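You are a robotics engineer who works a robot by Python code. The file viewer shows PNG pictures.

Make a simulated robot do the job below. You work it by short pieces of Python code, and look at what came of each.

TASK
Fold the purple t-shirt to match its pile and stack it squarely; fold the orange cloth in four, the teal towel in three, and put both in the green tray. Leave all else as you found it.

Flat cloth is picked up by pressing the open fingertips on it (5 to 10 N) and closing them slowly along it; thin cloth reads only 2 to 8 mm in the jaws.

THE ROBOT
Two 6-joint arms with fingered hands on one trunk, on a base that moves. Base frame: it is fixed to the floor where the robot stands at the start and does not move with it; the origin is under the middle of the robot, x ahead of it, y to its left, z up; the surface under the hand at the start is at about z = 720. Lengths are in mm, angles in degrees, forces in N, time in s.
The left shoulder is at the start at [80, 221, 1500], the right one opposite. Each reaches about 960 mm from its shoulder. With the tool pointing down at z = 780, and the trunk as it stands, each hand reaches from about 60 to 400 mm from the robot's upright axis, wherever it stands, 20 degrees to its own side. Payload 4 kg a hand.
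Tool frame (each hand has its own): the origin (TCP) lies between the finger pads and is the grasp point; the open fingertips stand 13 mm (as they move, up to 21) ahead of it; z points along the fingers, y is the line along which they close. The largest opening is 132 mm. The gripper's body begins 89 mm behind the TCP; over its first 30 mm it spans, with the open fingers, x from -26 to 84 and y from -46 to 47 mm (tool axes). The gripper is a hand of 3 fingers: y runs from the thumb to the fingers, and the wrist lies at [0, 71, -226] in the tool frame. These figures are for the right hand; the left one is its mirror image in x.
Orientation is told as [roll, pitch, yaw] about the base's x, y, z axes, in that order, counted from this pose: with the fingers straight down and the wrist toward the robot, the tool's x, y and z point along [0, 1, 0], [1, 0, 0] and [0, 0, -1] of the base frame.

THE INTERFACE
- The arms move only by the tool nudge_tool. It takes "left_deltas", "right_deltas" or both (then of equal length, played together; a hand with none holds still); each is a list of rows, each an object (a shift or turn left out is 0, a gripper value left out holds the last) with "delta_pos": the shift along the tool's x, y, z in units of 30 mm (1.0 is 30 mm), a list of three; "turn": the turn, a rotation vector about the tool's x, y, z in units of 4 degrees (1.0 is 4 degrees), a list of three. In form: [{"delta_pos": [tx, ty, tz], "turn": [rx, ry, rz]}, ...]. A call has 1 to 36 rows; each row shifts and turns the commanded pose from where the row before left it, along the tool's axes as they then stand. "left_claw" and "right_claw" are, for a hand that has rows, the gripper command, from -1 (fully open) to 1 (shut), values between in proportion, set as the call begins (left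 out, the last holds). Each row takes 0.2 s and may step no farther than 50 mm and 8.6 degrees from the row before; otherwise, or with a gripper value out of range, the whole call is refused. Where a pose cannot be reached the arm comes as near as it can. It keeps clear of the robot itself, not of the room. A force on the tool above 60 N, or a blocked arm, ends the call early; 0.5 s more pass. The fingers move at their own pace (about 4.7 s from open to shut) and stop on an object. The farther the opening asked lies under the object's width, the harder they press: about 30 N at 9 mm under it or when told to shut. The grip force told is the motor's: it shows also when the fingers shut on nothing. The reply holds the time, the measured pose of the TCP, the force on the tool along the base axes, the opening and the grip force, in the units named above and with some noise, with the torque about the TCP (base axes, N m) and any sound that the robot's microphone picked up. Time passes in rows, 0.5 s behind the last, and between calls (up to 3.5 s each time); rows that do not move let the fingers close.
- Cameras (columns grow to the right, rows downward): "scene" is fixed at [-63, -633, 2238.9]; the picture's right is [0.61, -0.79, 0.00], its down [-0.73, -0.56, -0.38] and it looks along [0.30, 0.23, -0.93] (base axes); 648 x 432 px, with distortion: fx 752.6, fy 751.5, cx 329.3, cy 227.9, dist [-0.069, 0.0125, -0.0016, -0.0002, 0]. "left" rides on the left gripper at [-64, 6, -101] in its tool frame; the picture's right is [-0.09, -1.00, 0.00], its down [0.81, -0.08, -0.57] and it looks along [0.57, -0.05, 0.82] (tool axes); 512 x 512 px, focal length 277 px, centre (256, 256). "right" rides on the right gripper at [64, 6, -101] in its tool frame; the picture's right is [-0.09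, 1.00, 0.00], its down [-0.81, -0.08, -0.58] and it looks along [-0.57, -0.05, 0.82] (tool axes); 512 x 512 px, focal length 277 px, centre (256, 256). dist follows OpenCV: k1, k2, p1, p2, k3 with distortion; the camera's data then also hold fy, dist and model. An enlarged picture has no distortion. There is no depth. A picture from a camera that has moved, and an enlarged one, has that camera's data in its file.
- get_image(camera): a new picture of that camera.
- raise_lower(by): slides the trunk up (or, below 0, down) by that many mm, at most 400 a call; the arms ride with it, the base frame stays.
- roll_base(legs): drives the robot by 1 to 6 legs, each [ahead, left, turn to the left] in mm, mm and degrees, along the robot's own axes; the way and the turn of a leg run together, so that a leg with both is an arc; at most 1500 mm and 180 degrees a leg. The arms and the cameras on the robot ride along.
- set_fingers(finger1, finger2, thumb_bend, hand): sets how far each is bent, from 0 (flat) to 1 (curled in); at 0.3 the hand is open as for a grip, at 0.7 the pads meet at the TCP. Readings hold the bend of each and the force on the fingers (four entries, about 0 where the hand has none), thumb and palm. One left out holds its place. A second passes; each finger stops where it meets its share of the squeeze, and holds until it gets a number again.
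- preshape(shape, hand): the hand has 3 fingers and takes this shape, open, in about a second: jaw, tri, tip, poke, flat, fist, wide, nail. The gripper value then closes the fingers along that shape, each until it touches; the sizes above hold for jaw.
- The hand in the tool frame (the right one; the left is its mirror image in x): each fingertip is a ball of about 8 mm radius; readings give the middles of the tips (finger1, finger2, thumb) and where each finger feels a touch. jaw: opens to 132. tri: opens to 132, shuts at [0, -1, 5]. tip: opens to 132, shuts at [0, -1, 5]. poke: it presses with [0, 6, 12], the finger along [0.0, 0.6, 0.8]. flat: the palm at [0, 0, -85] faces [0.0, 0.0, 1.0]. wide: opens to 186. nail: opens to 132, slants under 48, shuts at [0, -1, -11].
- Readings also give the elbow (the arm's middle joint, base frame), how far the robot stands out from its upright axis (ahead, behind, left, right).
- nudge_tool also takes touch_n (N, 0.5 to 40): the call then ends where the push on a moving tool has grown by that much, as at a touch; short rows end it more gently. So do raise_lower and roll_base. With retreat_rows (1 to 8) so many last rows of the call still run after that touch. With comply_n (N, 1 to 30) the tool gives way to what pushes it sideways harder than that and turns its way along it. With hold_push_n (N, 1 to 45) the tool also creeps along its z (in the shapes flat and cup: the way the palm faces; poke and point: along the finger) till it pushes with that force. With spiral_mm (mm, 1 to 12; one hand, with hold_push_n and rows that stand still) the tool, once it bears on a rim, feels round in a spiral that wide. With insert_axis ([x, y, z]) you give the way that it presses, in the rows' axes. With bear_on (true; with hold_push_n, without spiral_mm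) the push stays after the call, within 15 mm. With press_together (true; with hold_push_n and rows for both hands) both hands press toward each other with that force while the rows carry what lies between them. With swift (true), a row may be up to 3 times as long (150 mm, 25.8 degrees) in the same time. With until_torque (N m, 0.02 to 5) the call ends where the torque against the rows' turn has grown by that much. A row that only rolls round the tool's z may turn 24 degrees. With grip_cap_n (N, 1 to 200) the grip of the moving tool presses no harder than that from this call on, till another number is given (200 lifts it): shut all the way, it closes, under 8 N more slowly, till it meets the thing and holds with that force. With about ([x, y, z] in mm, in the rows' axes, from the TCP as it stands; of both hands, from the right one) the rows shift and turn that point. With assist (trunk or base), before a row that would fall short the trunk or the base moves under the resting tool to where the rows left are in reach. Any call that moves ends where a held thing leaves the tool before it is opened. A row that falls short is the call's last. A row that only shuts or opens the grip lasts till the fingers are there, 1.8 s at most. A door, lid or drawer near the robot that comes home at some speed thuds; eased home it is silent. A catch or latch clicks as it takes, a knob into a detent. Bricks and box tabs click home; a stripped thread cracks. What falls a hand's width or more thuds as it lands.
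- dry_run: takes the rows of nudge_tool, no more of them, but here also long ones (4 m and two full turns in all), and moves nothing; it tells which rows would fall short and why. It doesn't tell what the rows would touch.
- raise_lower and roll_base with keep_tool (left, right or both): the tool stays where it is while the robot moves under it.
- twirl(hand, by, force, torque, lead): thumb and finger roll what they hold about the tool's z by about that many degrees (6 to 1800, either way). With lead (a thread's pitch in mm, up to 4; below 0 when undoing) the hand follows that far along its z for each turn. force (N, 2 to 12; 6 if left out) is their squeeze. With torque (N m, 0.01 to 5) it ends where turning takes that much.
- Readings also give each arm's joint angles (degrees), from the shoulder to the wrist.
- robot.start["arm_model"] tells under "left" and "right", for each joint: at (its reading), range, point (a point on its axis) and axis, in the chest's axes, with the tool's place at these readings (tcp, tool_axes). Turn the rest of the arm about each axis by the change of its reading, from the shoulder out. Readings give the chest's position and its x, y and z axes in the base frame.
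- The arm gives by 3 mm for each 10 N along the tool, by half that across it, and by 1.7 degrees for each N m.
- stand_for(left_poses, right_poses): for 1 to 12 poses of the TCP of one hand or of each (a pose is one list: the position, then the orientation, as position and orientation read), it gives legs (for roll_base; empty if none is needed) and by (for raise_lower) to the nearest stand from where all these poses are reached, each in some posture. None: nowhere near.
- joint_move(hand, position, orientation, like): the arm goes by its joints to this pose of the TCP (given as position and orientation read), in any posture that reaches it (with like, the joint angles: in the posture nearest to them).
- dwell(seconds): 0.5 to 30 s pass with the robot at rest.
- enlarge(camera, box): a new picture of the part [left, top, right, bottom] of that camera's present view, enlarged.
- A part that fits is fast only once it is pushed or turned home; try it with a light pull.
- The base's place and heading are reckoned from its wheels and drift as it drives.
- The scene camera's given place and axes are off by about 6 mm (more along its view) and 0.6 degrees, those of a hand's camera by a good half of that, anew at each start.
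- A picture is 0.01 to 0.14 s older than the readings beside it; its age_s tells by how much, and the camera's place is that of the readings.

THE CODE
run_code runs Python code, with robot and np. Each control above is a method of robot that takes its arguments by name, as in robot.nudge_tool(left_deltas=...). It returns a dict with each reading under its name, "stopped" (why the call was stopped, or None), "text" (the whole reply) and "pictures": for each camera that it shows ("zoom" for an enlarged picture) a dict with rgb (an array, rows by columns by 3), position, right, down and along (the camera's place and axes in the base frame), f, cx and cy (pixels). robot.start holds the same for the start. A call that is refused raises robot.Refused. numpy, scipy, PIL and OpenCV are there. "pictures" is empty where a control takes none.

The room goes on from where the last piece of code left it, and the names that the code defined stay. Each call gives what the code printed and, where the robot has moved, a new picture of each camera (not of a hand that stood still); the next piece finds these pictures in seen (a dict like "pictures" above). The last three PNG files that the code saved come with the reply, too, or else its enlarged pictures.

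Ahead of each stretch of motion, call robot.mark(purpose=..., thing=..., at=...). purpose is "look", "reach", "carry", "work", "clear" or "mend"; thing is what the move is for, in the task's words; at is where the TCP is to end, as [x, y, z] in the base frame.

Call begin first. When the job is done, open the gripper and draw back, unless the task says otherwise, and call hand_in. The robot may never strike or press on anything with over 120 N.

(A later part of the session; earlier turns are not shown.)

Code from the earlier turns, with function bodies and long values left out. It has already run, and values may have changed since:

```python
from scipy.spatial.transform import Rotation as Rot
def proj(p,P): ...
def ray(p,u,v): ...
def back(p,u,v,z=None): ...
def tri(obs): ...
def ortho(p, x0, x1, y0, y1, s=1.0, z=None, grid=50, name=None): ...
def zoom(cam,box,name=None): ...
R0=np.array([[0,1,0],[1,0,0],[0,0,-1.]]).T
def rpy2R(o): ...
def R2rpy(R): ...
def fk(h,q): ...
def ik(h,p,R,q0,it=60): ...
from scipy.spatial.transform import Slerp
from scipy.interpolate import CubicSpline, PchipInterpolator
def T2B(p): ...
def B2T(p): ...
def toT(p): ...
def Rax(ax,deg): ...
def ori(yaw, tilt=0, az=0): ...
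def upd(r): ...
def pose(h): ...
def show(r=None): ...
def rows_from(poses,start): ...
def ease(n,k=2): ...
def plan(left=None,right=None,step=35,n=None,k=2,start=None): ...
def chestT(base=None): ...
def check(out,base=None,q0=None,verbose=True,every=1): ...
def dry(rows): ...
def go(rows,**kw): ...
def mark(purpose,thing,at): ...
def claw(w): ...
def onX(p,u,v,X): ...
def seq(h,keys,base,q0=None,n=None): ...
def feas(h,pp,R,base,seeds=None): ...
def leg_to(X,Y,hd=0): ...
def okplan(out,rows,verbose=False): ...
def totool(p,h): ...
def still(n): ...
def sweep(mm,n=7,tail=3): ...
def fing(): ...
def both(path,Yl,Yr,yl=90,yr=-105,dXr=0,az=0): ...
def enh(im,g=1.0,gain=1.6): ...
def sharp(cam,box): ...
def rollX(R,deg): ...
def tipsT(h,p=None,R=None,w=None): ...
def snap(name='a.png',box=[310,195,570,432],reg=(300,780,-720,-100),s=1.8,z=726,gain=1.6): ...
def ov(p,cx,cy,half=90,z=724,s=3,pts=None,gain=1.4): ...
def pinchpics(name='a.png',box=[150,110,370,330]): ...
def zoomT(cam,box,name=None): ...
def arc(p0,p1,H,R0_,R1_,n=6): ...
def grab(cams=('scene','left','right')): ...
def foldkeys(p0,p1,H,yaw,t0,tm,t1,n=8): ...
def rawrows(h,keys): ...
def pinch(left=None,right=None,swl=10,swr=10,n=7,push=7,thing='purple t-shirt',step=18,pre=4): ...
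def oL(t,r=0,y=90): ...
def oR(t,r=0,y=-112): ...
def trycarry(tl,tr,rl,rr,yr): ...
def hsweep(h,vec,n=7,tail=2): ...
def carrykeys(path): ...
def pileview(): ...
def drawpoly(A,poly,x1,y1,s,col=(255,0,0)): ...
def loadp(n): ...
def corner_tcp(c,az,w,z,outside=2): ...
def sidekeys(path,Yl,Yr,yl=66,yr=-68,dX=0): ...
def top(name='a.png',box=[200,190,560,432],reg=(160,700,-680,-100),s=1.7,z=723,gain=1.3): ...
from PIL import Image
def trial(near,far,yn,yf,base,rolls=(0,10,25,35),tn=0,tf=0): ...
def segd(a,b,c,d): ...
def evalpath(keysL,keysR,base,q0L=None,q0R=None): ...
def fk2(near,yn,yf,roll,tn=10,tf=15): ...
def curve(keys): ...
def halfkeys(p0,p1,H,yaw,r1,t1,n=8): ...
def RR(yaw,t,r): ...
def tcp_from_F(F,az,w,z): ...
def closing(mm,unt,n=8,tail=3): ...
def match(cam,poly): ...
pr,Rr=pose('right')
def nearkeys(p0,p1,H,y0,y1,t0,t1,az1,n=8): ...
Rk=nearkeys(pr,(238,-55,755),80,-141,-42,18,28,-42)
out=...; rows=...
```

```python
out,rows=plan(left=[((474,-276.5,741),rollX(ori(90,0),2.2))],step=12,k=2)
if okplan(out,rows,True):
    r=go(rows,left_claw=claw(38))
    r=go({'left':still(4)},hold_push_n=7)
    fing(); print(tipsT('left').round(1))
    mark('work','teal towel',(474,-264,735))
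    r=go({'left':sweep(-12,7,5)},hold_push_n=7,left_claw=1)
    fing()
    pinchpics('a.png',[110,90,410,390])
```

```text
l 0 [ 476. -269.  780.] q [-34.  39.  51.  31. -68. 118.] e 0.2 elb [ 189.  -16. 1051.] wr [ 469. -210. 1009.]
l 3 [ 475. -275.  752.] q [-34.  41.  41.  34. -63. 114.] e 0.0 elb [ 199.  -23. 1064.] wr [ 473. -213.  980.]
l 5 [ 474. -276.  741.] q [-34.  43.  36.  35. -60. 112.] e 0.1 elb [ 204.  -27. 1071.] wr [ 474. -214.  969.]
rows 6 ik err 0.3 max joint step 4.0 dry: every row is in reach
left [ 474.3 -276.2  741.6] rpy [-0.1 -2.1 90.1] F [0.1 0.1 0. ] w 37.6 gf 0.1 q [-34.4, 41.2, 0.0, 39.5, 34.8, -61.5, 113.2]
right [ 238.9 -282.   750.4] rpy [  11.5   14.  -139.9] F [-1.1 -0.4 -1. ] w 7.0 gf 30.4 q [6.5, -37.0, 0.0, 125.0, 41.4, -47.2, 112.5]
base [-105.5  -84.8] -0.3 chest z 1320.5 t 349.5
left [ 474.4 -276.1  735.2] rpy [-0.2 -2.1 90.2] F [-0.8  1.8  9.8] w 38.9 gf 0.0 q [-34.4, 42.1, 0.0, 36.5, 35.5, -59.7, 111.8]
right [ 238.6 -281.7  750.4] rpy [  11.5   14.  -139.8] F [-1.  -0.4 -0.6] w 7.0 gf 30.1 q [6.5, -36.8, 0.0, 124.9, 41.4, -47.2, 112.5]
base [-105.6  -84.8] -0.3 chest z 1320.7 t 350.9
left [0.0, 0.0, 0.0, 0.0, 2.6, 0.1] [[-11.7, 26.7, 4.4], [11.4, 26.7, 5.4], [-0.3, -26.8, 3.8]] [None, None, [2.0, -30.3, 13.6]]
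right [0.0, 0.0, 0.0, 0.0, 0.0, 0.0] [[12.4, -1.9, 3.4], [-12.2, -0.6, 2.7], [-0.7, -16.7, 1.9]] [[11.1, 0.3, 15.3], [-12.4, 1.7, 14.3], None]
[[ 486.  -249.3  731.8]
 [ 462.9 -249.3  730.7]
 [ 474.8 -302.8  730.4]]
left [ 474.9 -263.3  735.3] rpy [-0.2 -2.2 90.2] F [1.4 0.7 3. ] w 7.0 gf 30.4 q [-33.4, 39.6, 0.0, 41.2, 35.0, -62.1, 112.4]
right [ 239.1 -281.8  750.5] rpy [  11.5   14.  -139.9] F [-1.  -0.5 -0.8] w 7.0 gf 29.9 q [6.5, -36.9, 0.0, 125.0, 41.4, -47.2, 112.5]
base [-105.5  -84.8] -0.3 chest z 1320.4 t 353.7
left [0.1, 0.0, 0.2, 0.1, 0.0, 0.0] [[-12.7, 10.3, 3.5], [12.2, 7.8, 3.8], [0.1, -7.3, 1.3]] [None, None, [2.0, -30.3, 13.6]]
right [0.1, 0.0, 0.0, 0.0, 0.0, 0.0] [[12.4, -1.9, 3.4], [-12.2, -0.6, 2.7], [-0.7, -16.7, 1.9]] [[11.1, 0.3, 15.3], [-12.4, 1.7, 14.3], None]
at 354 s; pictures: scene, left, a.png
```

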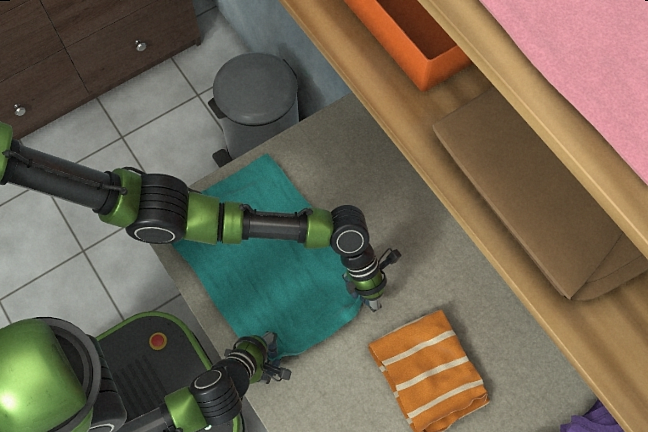

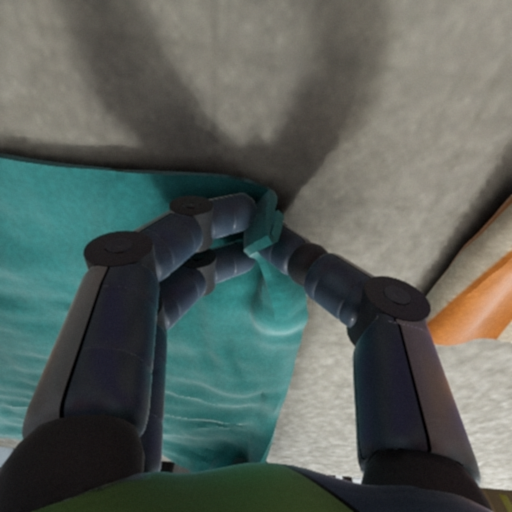

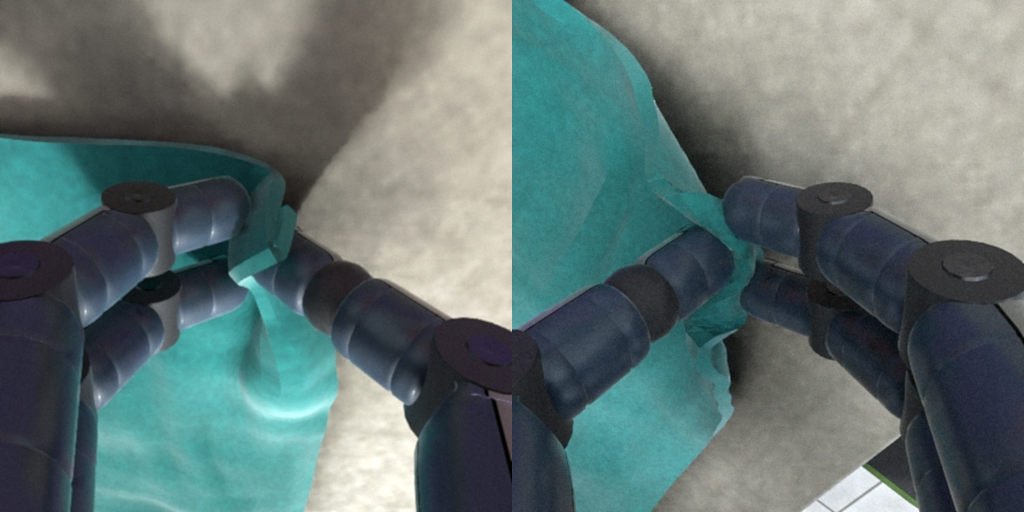

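```python
pl,Rl=pose('left');pr,Rr=pose('right')
def farkeys(p0,p1,H,yaw,r1,t1,n=8):
    ks=[]
    for i in range(1,n+1):
        a=np.pi*i/n;s=(1-np.cos(a))/2;u=0.5*s+0.5*i/n
        ks.append((np.array(p0,float)*(1-s)+np.array(p1,float)*s+[0,0,H*np.sin(a)],rollX(ori(yaw,t1*u),r1*u)))
    return ks
Lk=farkeys(pl,(467,-72,757),85,91,-28,0)
Rk=nearkeys(pr,(233,-66,757),80,-141,-42,18,28,-42)
# keep both hands in step: sample both by the same arc angle
def sync(KL,KR,n,k=3):
    out={}
    for h,K in(('left',KL),('right',KR)):
        K=[pose(h)]+K;s=np.linspace(0,1,len(K))
        f=PchipInterpolator(s,np.array([x[0] for x in K],float));g=Slerp(s,Rot.from_matrix([x[1] for x in K]))
        out[h]=[(f(min(1,t)),g(min(1,t)).as_matrix()) for t in ease(n,k)]
    return out,{h:rows_from(out[h],pose(h)) for h in out}
out,rows=sync(Lk,Rk,20)
print(max(np.linalg.norm(r_['turn'])*4 for h in rows for r_ in rows[h]))
if okplan(out,rows,True):
    mark('work','teal towel',(467,-72,757))
    r=go(rows)
    P12=grab()
    Image.fromarray(enh(np.hstack([P12['left']['rgb'],P12['right']['rgb']]),gain=1.2)).resize((1536,768),Image.LANCZOS).save('h.png')
    top('a.png',box=[120,110,450,400],reg=(140,620,-400,190),s=2,z=728,gain=1.5)
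```

```text
7.710959824152222
l 0 [ 475. -263.  739.] q [-33.  40.  41.  35. -62. 112.] e 0.0 elb [ 198.  -15. 1058.] wr [ 474. -199.  967.]
l 3 [ 474. -254.  774.] q [-31.  35.  55.  38. -69. 115.] e 0.0 elb [ 182.    7. 1034.] wr [ 473. -172.  996.]
l 6 [ 473. -218.  813.] q [-26.  29.  70.  43. -76. 116.] e 0.0 elb [ 165.   38. 1011.] wr [ 472. -117. 1027.]
l 9 [ 471. -168.  831.] q [-19.  24.  79.  50. -82. 113.] e 0.0 elb [148.  72. 993.] wr [ 470.  -44. 1033.]
l 12 [ 469. -117.  825.] q [-12.  20.  81.  58. -85. 107.] e 0.0 elb [133. 100. 981.] wr [ 468.   27. 1012.]
l 15 [467. -82. 794.] q [ -6.  18.  77.  64. -86.  98.] e 0.0 elb [124. 117. 976.] wr [466.  78. 968.]
l 18 [467. -72. 761.] q [ -4.  18.  70.  68. -84.  91.] e 0.1 elb [126. 123. 977.] wr [466.  95. 928.]
l 19 [467. -72. 757.] q [ -4.  18.  69.  68. -84.  90.] e 0.0 elb [127. 123. 977.] wr [466.  96. 923.]
r 0 [ 239. -282.  754.] q [  7. -36. 125.  41. -49. 112.] e 0.1 elb [-221. -282.  996.] wr [ 117. -326.  952.]
r 3 [ 239. -271.  786.] q [  3. -36. 131.  37. -56. 111.] e 0.0 elb [-219. -294.  995.] wr [ 124. -317.  988.]
r 6 [ 238. -231.  820.] q [-11. -33. 136.  28. -67. 114.] e 0.0 elb [-197. -338.  984.] wr [ 138. -275. 1030.]
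r 9 [ 236. -174.  834.] q [-28. -24. 136.  19. -81. 114.] e 0.0 elb [-136. -362.  963.] wr [ 158. -208. 1054.]
r 12 [ 234. -117.  824.] q [-41. -14. 128.  15. -95. 109.] e 0.0 elb [ -71. -342.  948.] wr [ 178. -129. 1053.]
r 15 [233. -77. 792.] q [ -48.   -6.  116.   13. -102.  101.] e 0.0 elb [ -33. -310.  944.] wr [ 193.  -64. 1025.]
r 18 [233. -66. 761.] q [ -50.   -4.  108.   13. -103.   95.] e 0.1 elb [ -22. -297.  944.] wr [200. -39. 993.]
r 19 [233. -66. 757.] q [ -50.   -4.  107.   12. -103.   94.] e 0.0 elb [ -21. -296.  944.] wr [201. -37. 989.]
rows 20 ik err 0.2 max joint step 5.9 dry: every row is in reach
left [466.5 -71.7 755. ] rpy [ 0.9 27.8 91.1] F [-2.4  0.2 -0.6] w 6.8 gf 30.2 q [-4.0, 18.1, 0.0, 69.3, 67.9, -84.6, 90.2]
right [232.2 -65.4 757. ] rpy [ -0.1 -27.9 -41.9] F [ 0.4 -1.8  0.2] w 6.1 gf 29.7 q [-50.4, -3.8, 0.0, 107.9, 12.4, -103.3, 94.8]
base [-105.5  -84.8] -0.3 chest z 1320.5 t 358.8
at 359 s; pictures: scene, right, left, h.png, a.png
```

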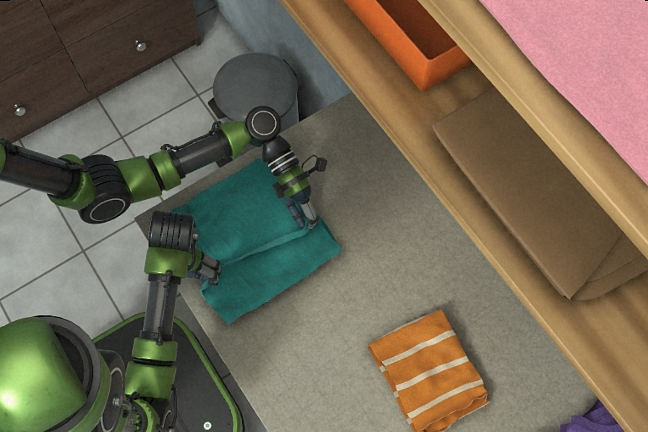

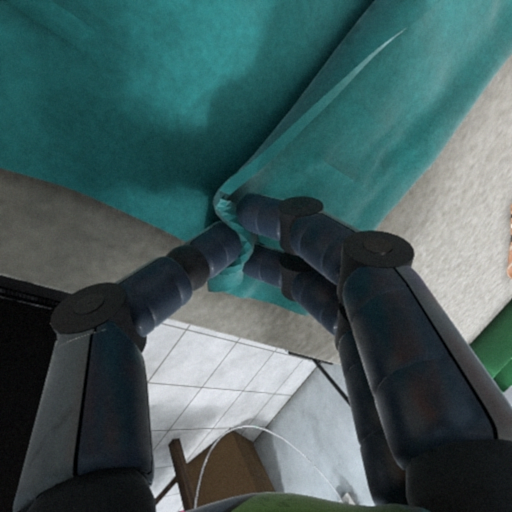

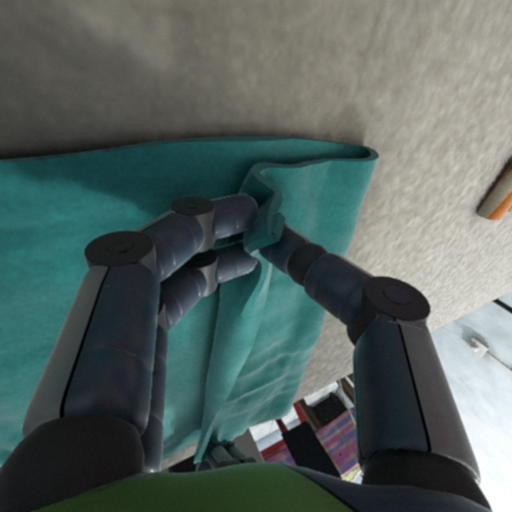

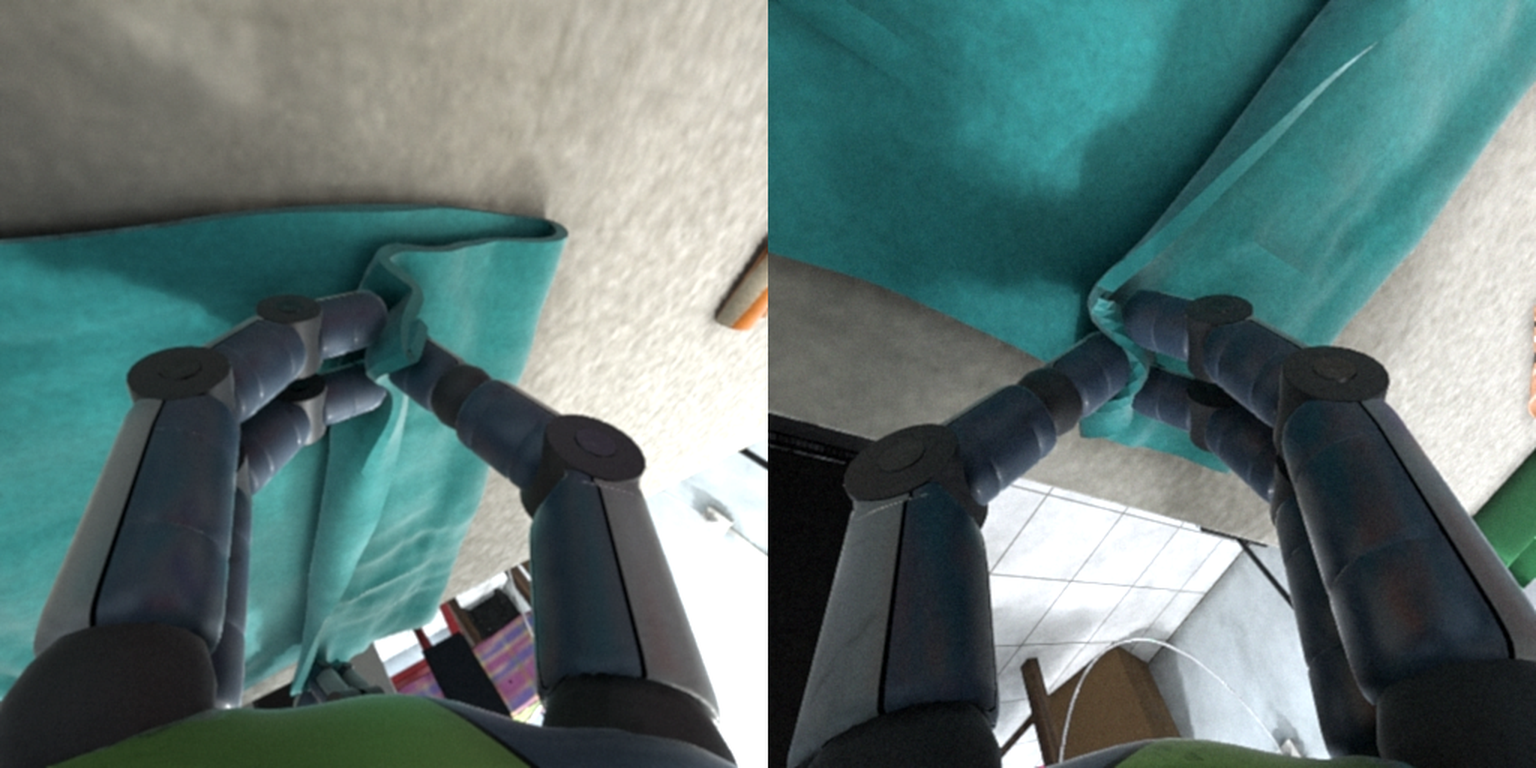

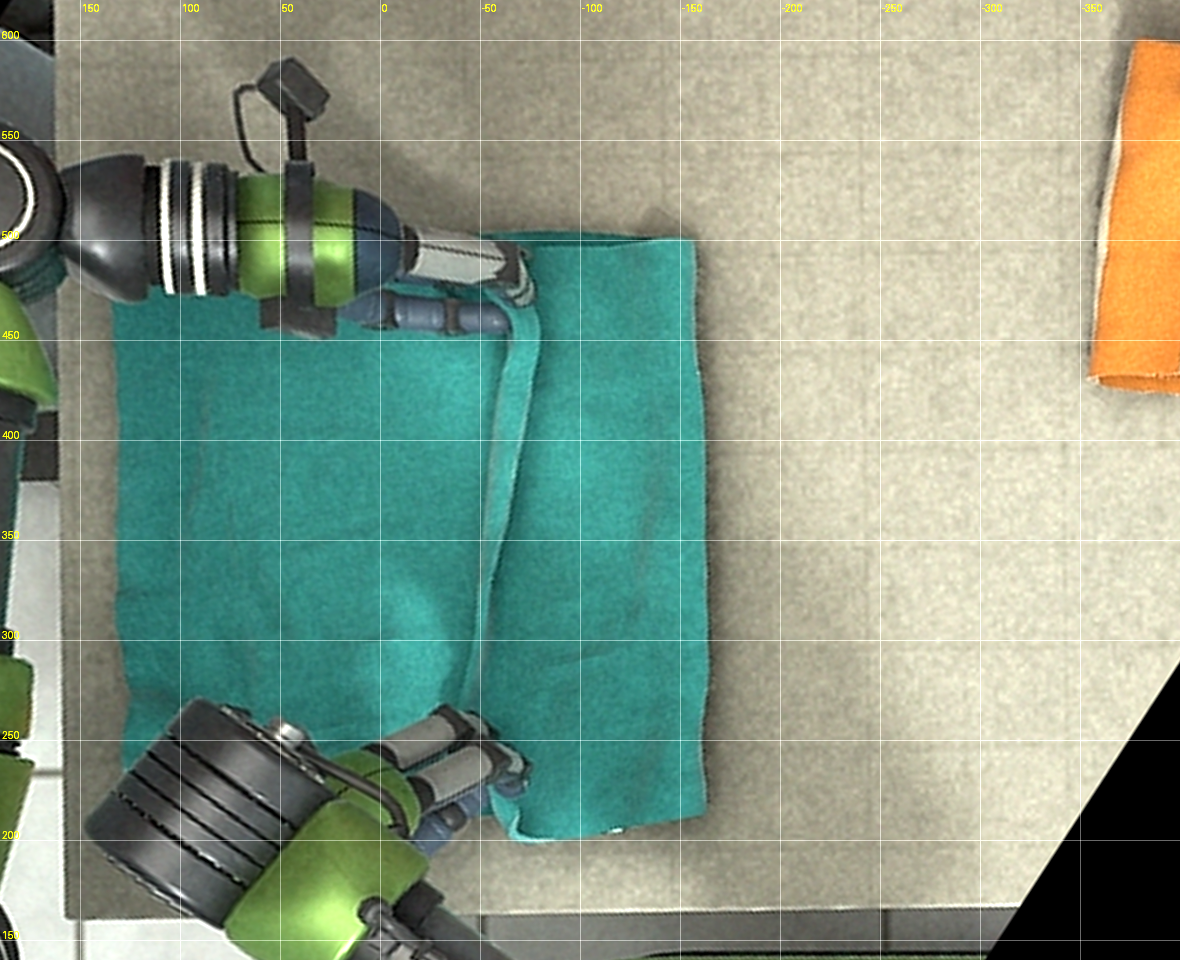

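```python
Lk=[((466,-50,749),rollX(ori(91),-17)),((465,-25,745),rollX(ori(91),-5)),((464,-2,745),rollX(ori(91),0))]
Rk=[((235,-48,749),ori(-52,19,-35)),((234,-25,745),ori(-64,10,-20)),((233,-4,745),ori(-74,5,0))]
out,rows=sync(Lk,Rk,9,2)
rows={h:still(2)+v for h,v in rows.items()}
if okplan(out,rows,True):
    mark('clear','teal towel',(464,-2,745))
    r=go(rows,left_claw=claw(26),right_claw=claw(26))
    P13=grab()
    Image.fromarray(enh(np.hstack([P13['left']['rgb'],P13['right']['rgb']]),gain=1.2)).resize((1536,768),Image.LANCZOS).save('h.png')
    top('a.png',box=[120,110,400,380],reg=(140,560,-250,190),s=2.2,z=728,gain=1.5)
```

```text
l 0 [466. -69. 754.] q [ -4.  19.  69.  66. -84.  91.] e 0.1 elb [128. 123. 977.] wr [467.  95. 925.]
l 3 [466. -43. 748.] q [ -6.  18.  74.  53. -85.  96.] e 0.0 elb [124. 118. 975.] wr [465.  79. 950.]
l 6 [464. -12. 745.] q [ -8.  18.  77.  41. -88. 100.] e 0.2 elb [123. 115. 975.] wr [463.  68. 968.]
l 8 [464.  -2. 745.] q [ -7.  18.  78.  39. -89. 100.] e 0.0 elb [122. 115. 975.] wr [463.  69. 970.]
r 0 [233. -63. 756.] q [ -49.   -4.  108.   14. -102.   95.] e 0.1 elb [ -22. -296.  944.] wr [203. -40. 989.]
r 3 [235. -42. 747.] q [-44.  -5. 108.  24. -92. 101.] e 0.0 elb [ -26. -302.  944.] wr [220. -64. 982.]
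r 6 [233. -13. 745.] q [-42.  -5. 106.  32. -83. 111.] e 0.0 elb [ -25. -301.  944.] wr [231. -73. 974.]
r 8 [233.  -4. 745.] q [-42.  -4. 105.  33. -80. 114.] e 0.0 elb [ -23. -300.  944.] wr [233. -72. 971.]
rows 11 ik err 0.2 max joint step 5.3 dry: every row is in reach
left [464.   -2.4 744.6] rpy [-0.2  0.4 91.1] F [ 0.5  0.2 -0.4] w 24.8 gf 0.0 q [-7.1, 17.0, 0.0, 79.0, 39.8, -88.7, 100.3]
right [232.5  -4.4 744.6] rpy [  5.   -1.6 -73.7] F [-0.5 -0.8 -0.5] w 27.1 gf 0.1 q [-42.7, -4.7, 0.0, 105.7, 32.5, -79.8, 114.3]
base [-105.5  -84.8] -0.3 chest z 1320.5 t 362.2
at 362 s; pictures: scene, right, left, h.png, a.png
```

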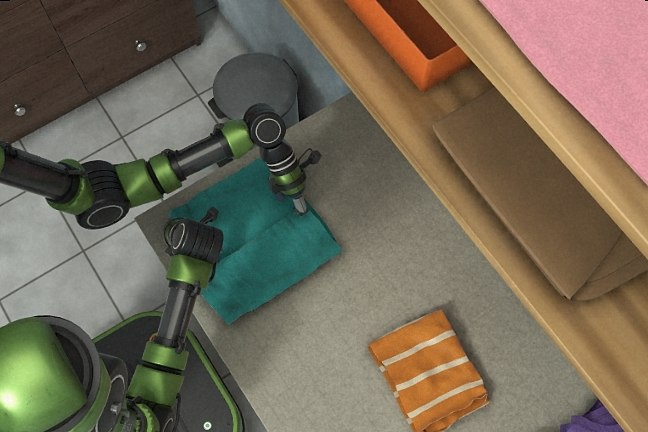

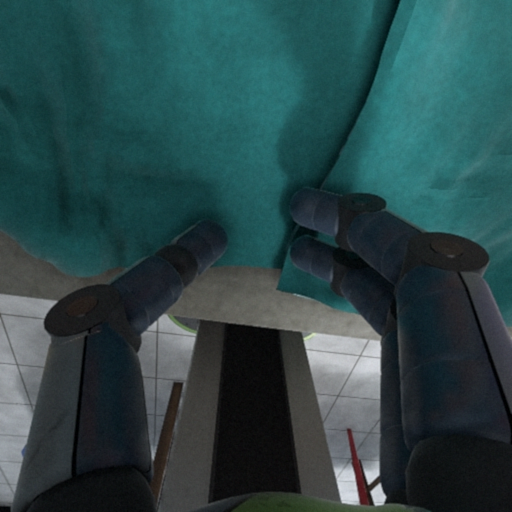

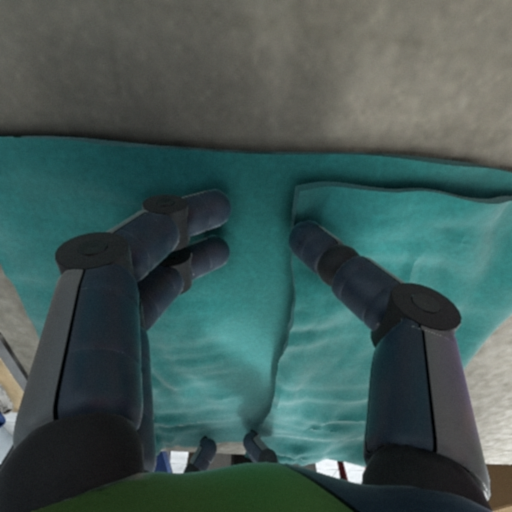

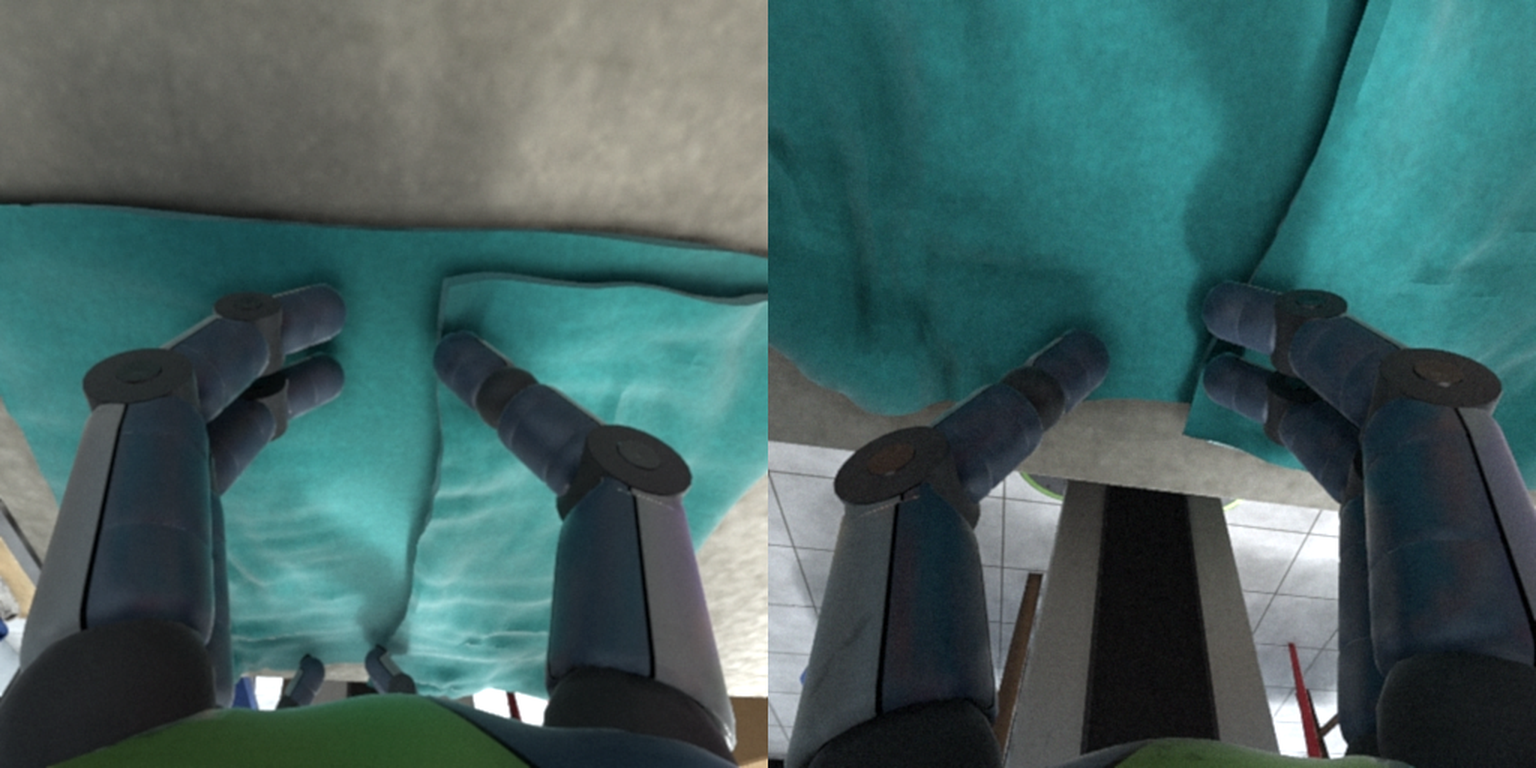

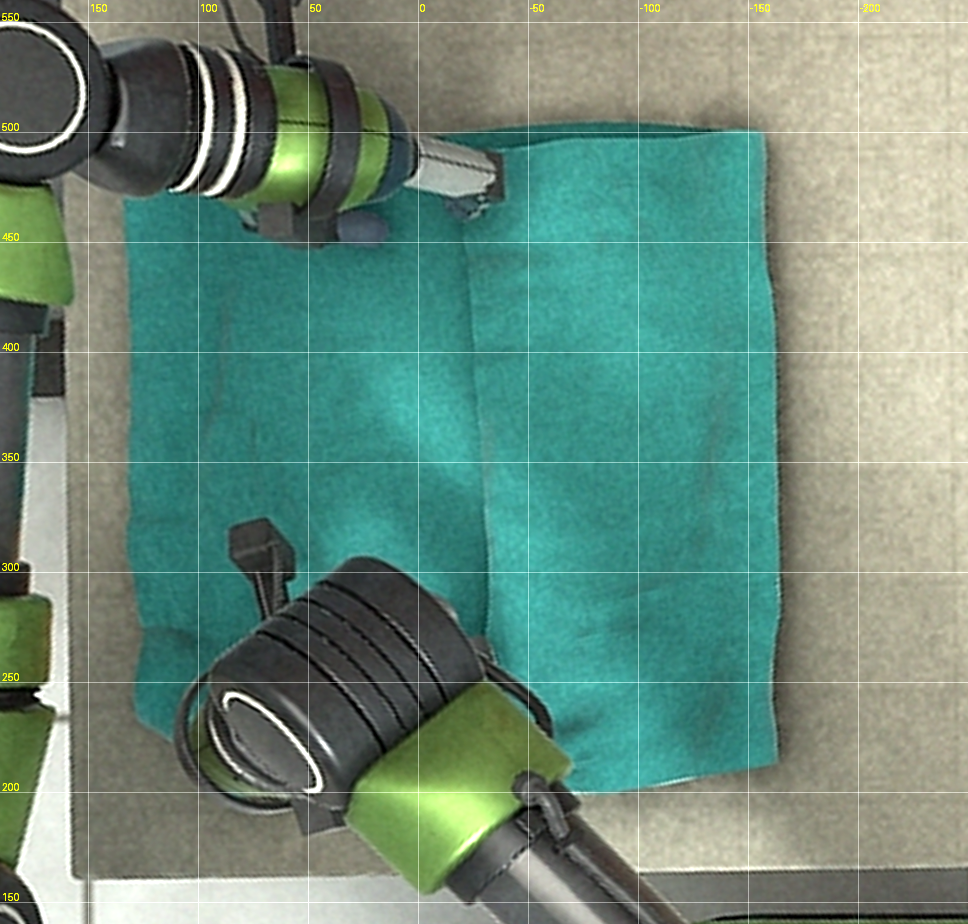

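```python
Lk=[((464,-10,745),rollX(ori(91),3)),((464,-11,739.5),rollX(ori(91),4)),((470,-11,739.5),rollX(ori(91),4)),((477,-11,739.5),rollX(ori(91),4))]
Rk=[((232,0,756),ori(-76,4)),((232,12,772),ori(-80,3)),((233,30,785),ori(-84,2)),((234,50,790),ori(-88,1))]
out,rows=sync(Lk,Rk,9,1)
if okplan(out,rows):
    mark('work','teal towel',(477,-11,739.5))
    r=go(rows,right_claw=claw(38))
    P14=grab()
    Image.fromarray(enh(np.hstack([P14['left']['rgb'],P14['right']['rgb']]),gain=1.4)).resize((1536,768),Image.LANCZOS).save('h.png')
    top('a.png',box=[120,110,400,380],reg=(140,560,-250,190),s=2.2,z=728,gain=1.5)
    Image.fromarray(np.hstack([ov(P14['left'],450,50,half=110,z=724,s=2.5,gain=1.8),ov(P14['right'],250,60,half=110,z=724,s=2.5,gain=1.8)])).save('b.png')
```

```text
rows 9 ik err 0.3 max joint step 3.3 dry: right hand would fall short: row 6, 7, 8, 9 (row 6: the arm would meet the other arm; short by 7.0 mm and 1.0 degrees; the last pose is in reach with the trunk moved by 50.0 mm; with assist the robot looks for a place from which the rows are in reach)
at 362 s; pictures: scene
```

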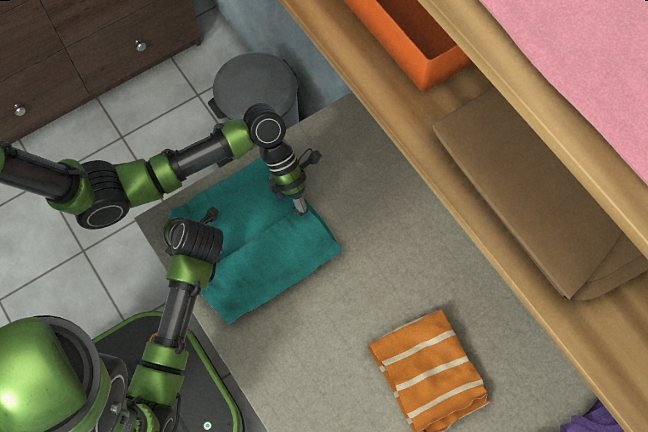

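```python
Rk=[((234,-2,758),ori(-76,4)),((240,-15,778),ori(-80,3)),((258,-50,796),ori(-84,2)),((285,-95,805),ori(-88,1))]
out,rows=sync(Lk,Rk,9,1)
if okplan(out,rows):
    mark('work','teal towel',(477,-11,739.5))
    r=go(rows,right_claw=claw(38))
    P14=grab()
    Image.fromarray(enh(np.hstack([P14['left']['rgb'],P14['right']['rgb']]),gain=1.4)).resize((1536,768),Image.LANCZOS).save('h.png')
    top('a.png',box=[120,110,400,380],reg=(140,560,-250,190),s=2.2,z=728,gain=1.5)
    Image.fromarray(np.hstack([ov(P14['left'],450,50,half=110,z=724,s=2.5,gain=1.8),ov(P14['right'],250,40,half=110,z=724,s=2.5,gain=1.8)])).save('b.png')
```

```text
rows 9 ik err 0.3 max joint step 4.4 dry: every row is in reach
left [476.3 -11.  740.3] rpy [-0.1 -4.1 91. ] F [-1.9  1.1  1.8] w 25.3 gf 0.0 q [-9.8, 19.9, 0.0, 74.8, 35.2, -87.2, 101.8]
right [283.9 -95.1 805. ] rpy [  0.9   0.3 -88.3] F [-0.1 -0.  -0.4] w 37.9 gf 0.1 q [-24.8, -4.7, 0.0, 115.7, 36.3, -91.6, 119.8]
base [-105.6  -84.8] -0.3 chest z 1320.5 t 364.5
at 364 s; pictures: scene, right, left, h.png, a.png, b.png
```

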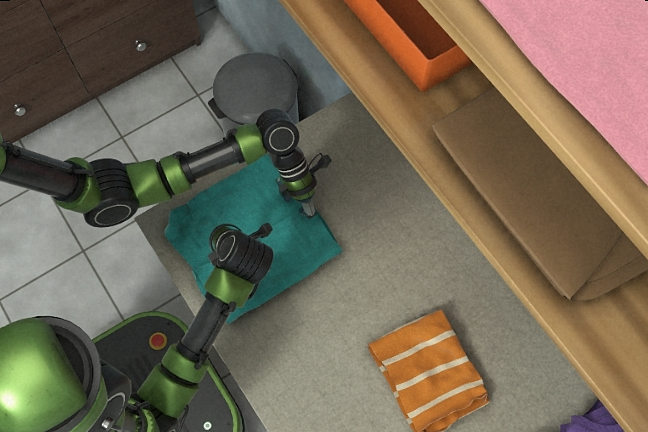

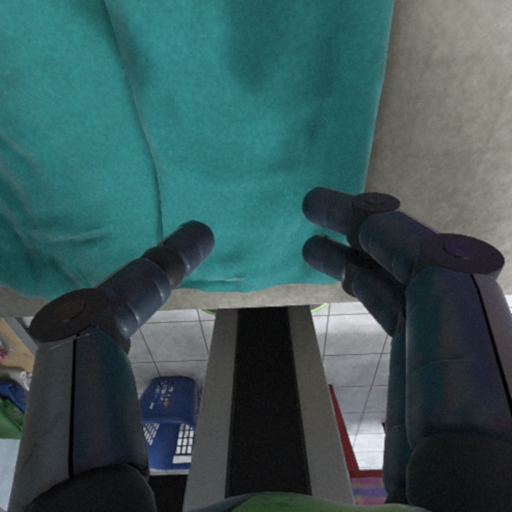

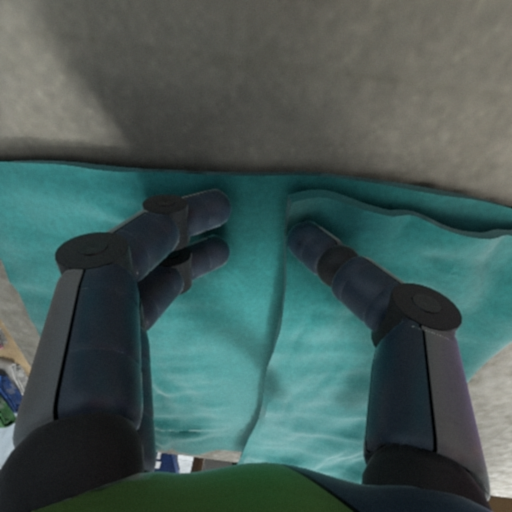

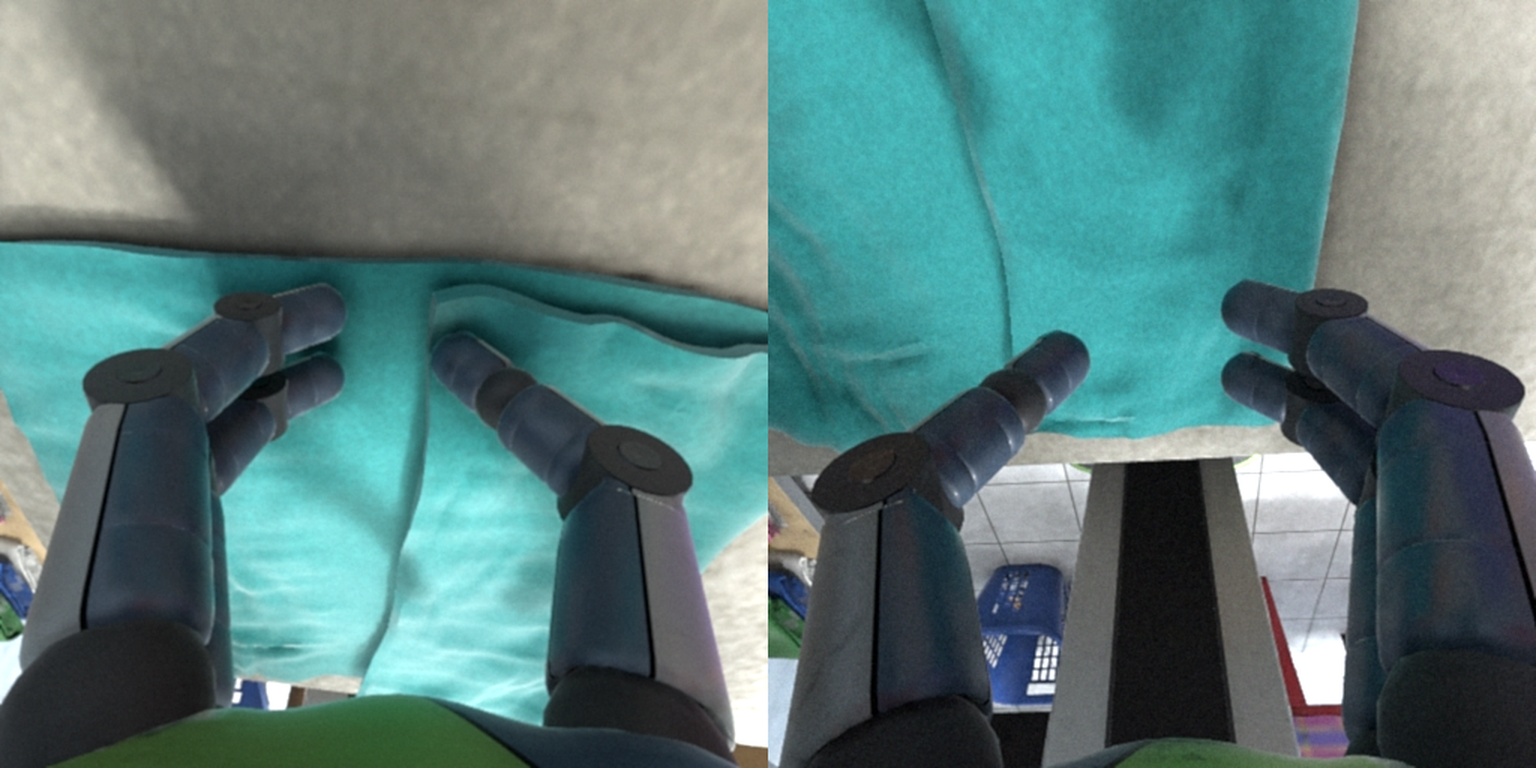

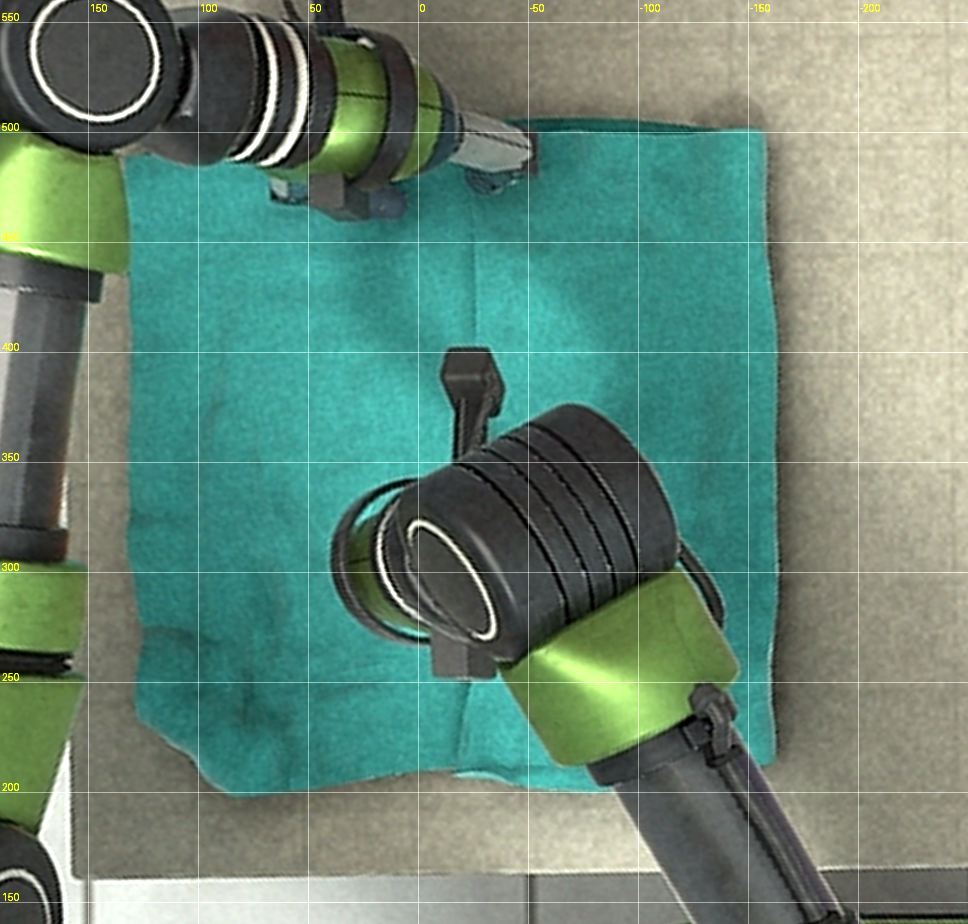

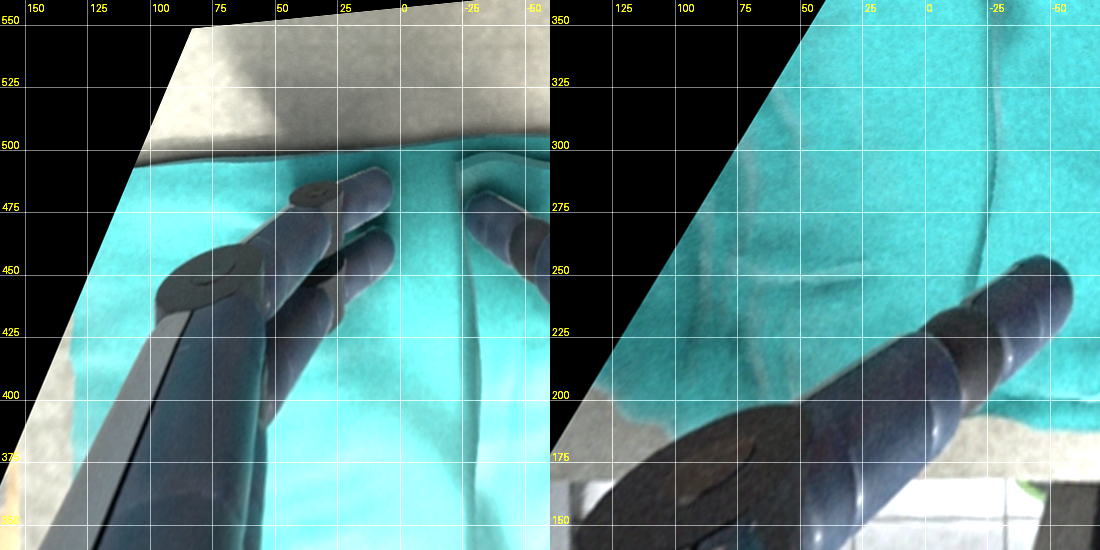

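```python
Lk=[((475,-5,772),rollX(ori(91),3)),((440,80,810),ori(94,2)),((345,125,812),ori(97,2)),((272,112,792),rollX(ori(96,0),-2)),((259,107,772),rollX(ori(94,0),-2.5))]
Rk=[((310,-115,810),ori(-89,2)),((375,-125,818),ori(-90,4)),((445,-70,820),ori(-90,5)),((463,50,802),ori(-90,3)),((464,112,775),rollX(ori(-90,1),-2.2))]
out,rows=sync(Lk,Rk,18,3)
if okplan(out,rows,True):
    mark('reach','teal towel',(258,107,736))
    r=go(rows,left_claw=claw(38))
    P15=grab()
    Image.fromarray(enh(np.hstack([P15['left']['rgb'],P15['right']['rgb']]),gain=1.4)).resize((1536,768),Image.LANCZOS).save('h.png')
    Image.fromarray(np.hstack([ov(P15['left'],250,100,half=70,z=724,s=4,gain=1.8),ov(P15['right'],460,100,half=70,z=724,s=4,gain=1.8)])).save('b.png')
    top('a.png',box=[120,110,400,380],reg=(140,560,-250,190),s=2.2,z=728,gain=1.5)
```

```text
l 0 [476. -11. 743.] q [-10.  20.  74.  35. -87. 102.] e 0.0 elb [137. 106. 982.] wr [475.  44. 973.]
l 3 [475.  -7. 766.] q [ -9.  20.  79.  36. -91. 104.] e 0.2 elb [135. 108. 981.] wr [474.  51. 995.]
l 6 [448.  67. 808.] q [   0.   14.   94.   40. -100.  103.] e 0.0 elb [100. 136. 966.] wr [ 438.  136. 1033.]
l 9 [360. 123. 812.] q [   9.    1.  111.   42. -106.  101.] e 0.0 elb [ 17. 142. 946.] wr [ 345.  193. 1037.]
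l 12 [278. 114. 796.] q [  11.  -11.  120.   44. -107.   99.] e 0.0 elb [-61. 129. 945.] wr [ 269.  191. 1019.]
l 15 [260. 108. 777.] q [  11.  -14.  119.   44. -105.   96.] e 0.0 elb [-80. 126. 947.] wr [254. 187. 999.]
l 17 [259. 107. 772.] q [  11.  -14.  118.   44. -105.   95.] e 0.0 elb [-81. 125. 948.] wr [254. 187. 994.]
r 0 [285. -97. 805.] q [-24.  -4. 115.  37. -92. 119.] e 0.0 elb [ -22. -303.  944.] wr [ 283. -169. 1031.]
r 3 [ 304. -113.  809.] q [-21.  -3. 115.  37. -93. 117.] e 0.2 elb [ -13. -300.  945.] wr [ 298. -184. 1035.]
r 6 [ 363. -125.  817.] q [-17.   4. 108.  37. -94. 114.] e 0.0 elb [  31. -288.  949.] wr [ 349. -195. 1042.]
r 9 [438. -83. 820.] q [-19.  16.  93.  36. -90. 113.] e 0.0 elb [ 101. -262.  970.] wr [ 419. -153. 1045.]
r 12 [462.  33. 806.] q [-30.  27.  73.  33. -78. 118.] e 0.0 elb [ 150. -205. 1005.] wr [ 449.  -37. 1031.]
r 15 [464. 102. 783.] q [-36.  37.  54.  32. -69. 119.] e 0.0 elb [ 178. -160. 1043.] wr [ 458.   37. 1010.]
r 17 [464. 112. 775.] q [-36.  39.  49.  32. -66. 118.] e 0.1 elb [ 185. -150. 1053.] wr [ 460.   50. 1003.]
rows 18 ik err 0.3 max joint step 8.1 dry: every row is in reach
left [259.6 107.5 771.9] rpy [ 0.5  2.4 93.9] F [ 0.2 -0.2 -0.8] w 37.8 gf 0.0 q [11.0, -14.3, 0.0, 118.6, 43.8, -105.3, 95.1]
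right [464.  112.5 773.7] rpy [  1.2  -2.6 -89.9] F [-0.2 -0.3  0.2] w 38.1 gf 0.0 q [-36.8, 38.6, 0.0, 49.7, 31.6, -66.6, 118.7]
base [-105.5  -84.8] -0.3 chest z 1320.5 t 368.6
at 369 s; pictures: scene, right, left, h.png, b.png, a.png
```

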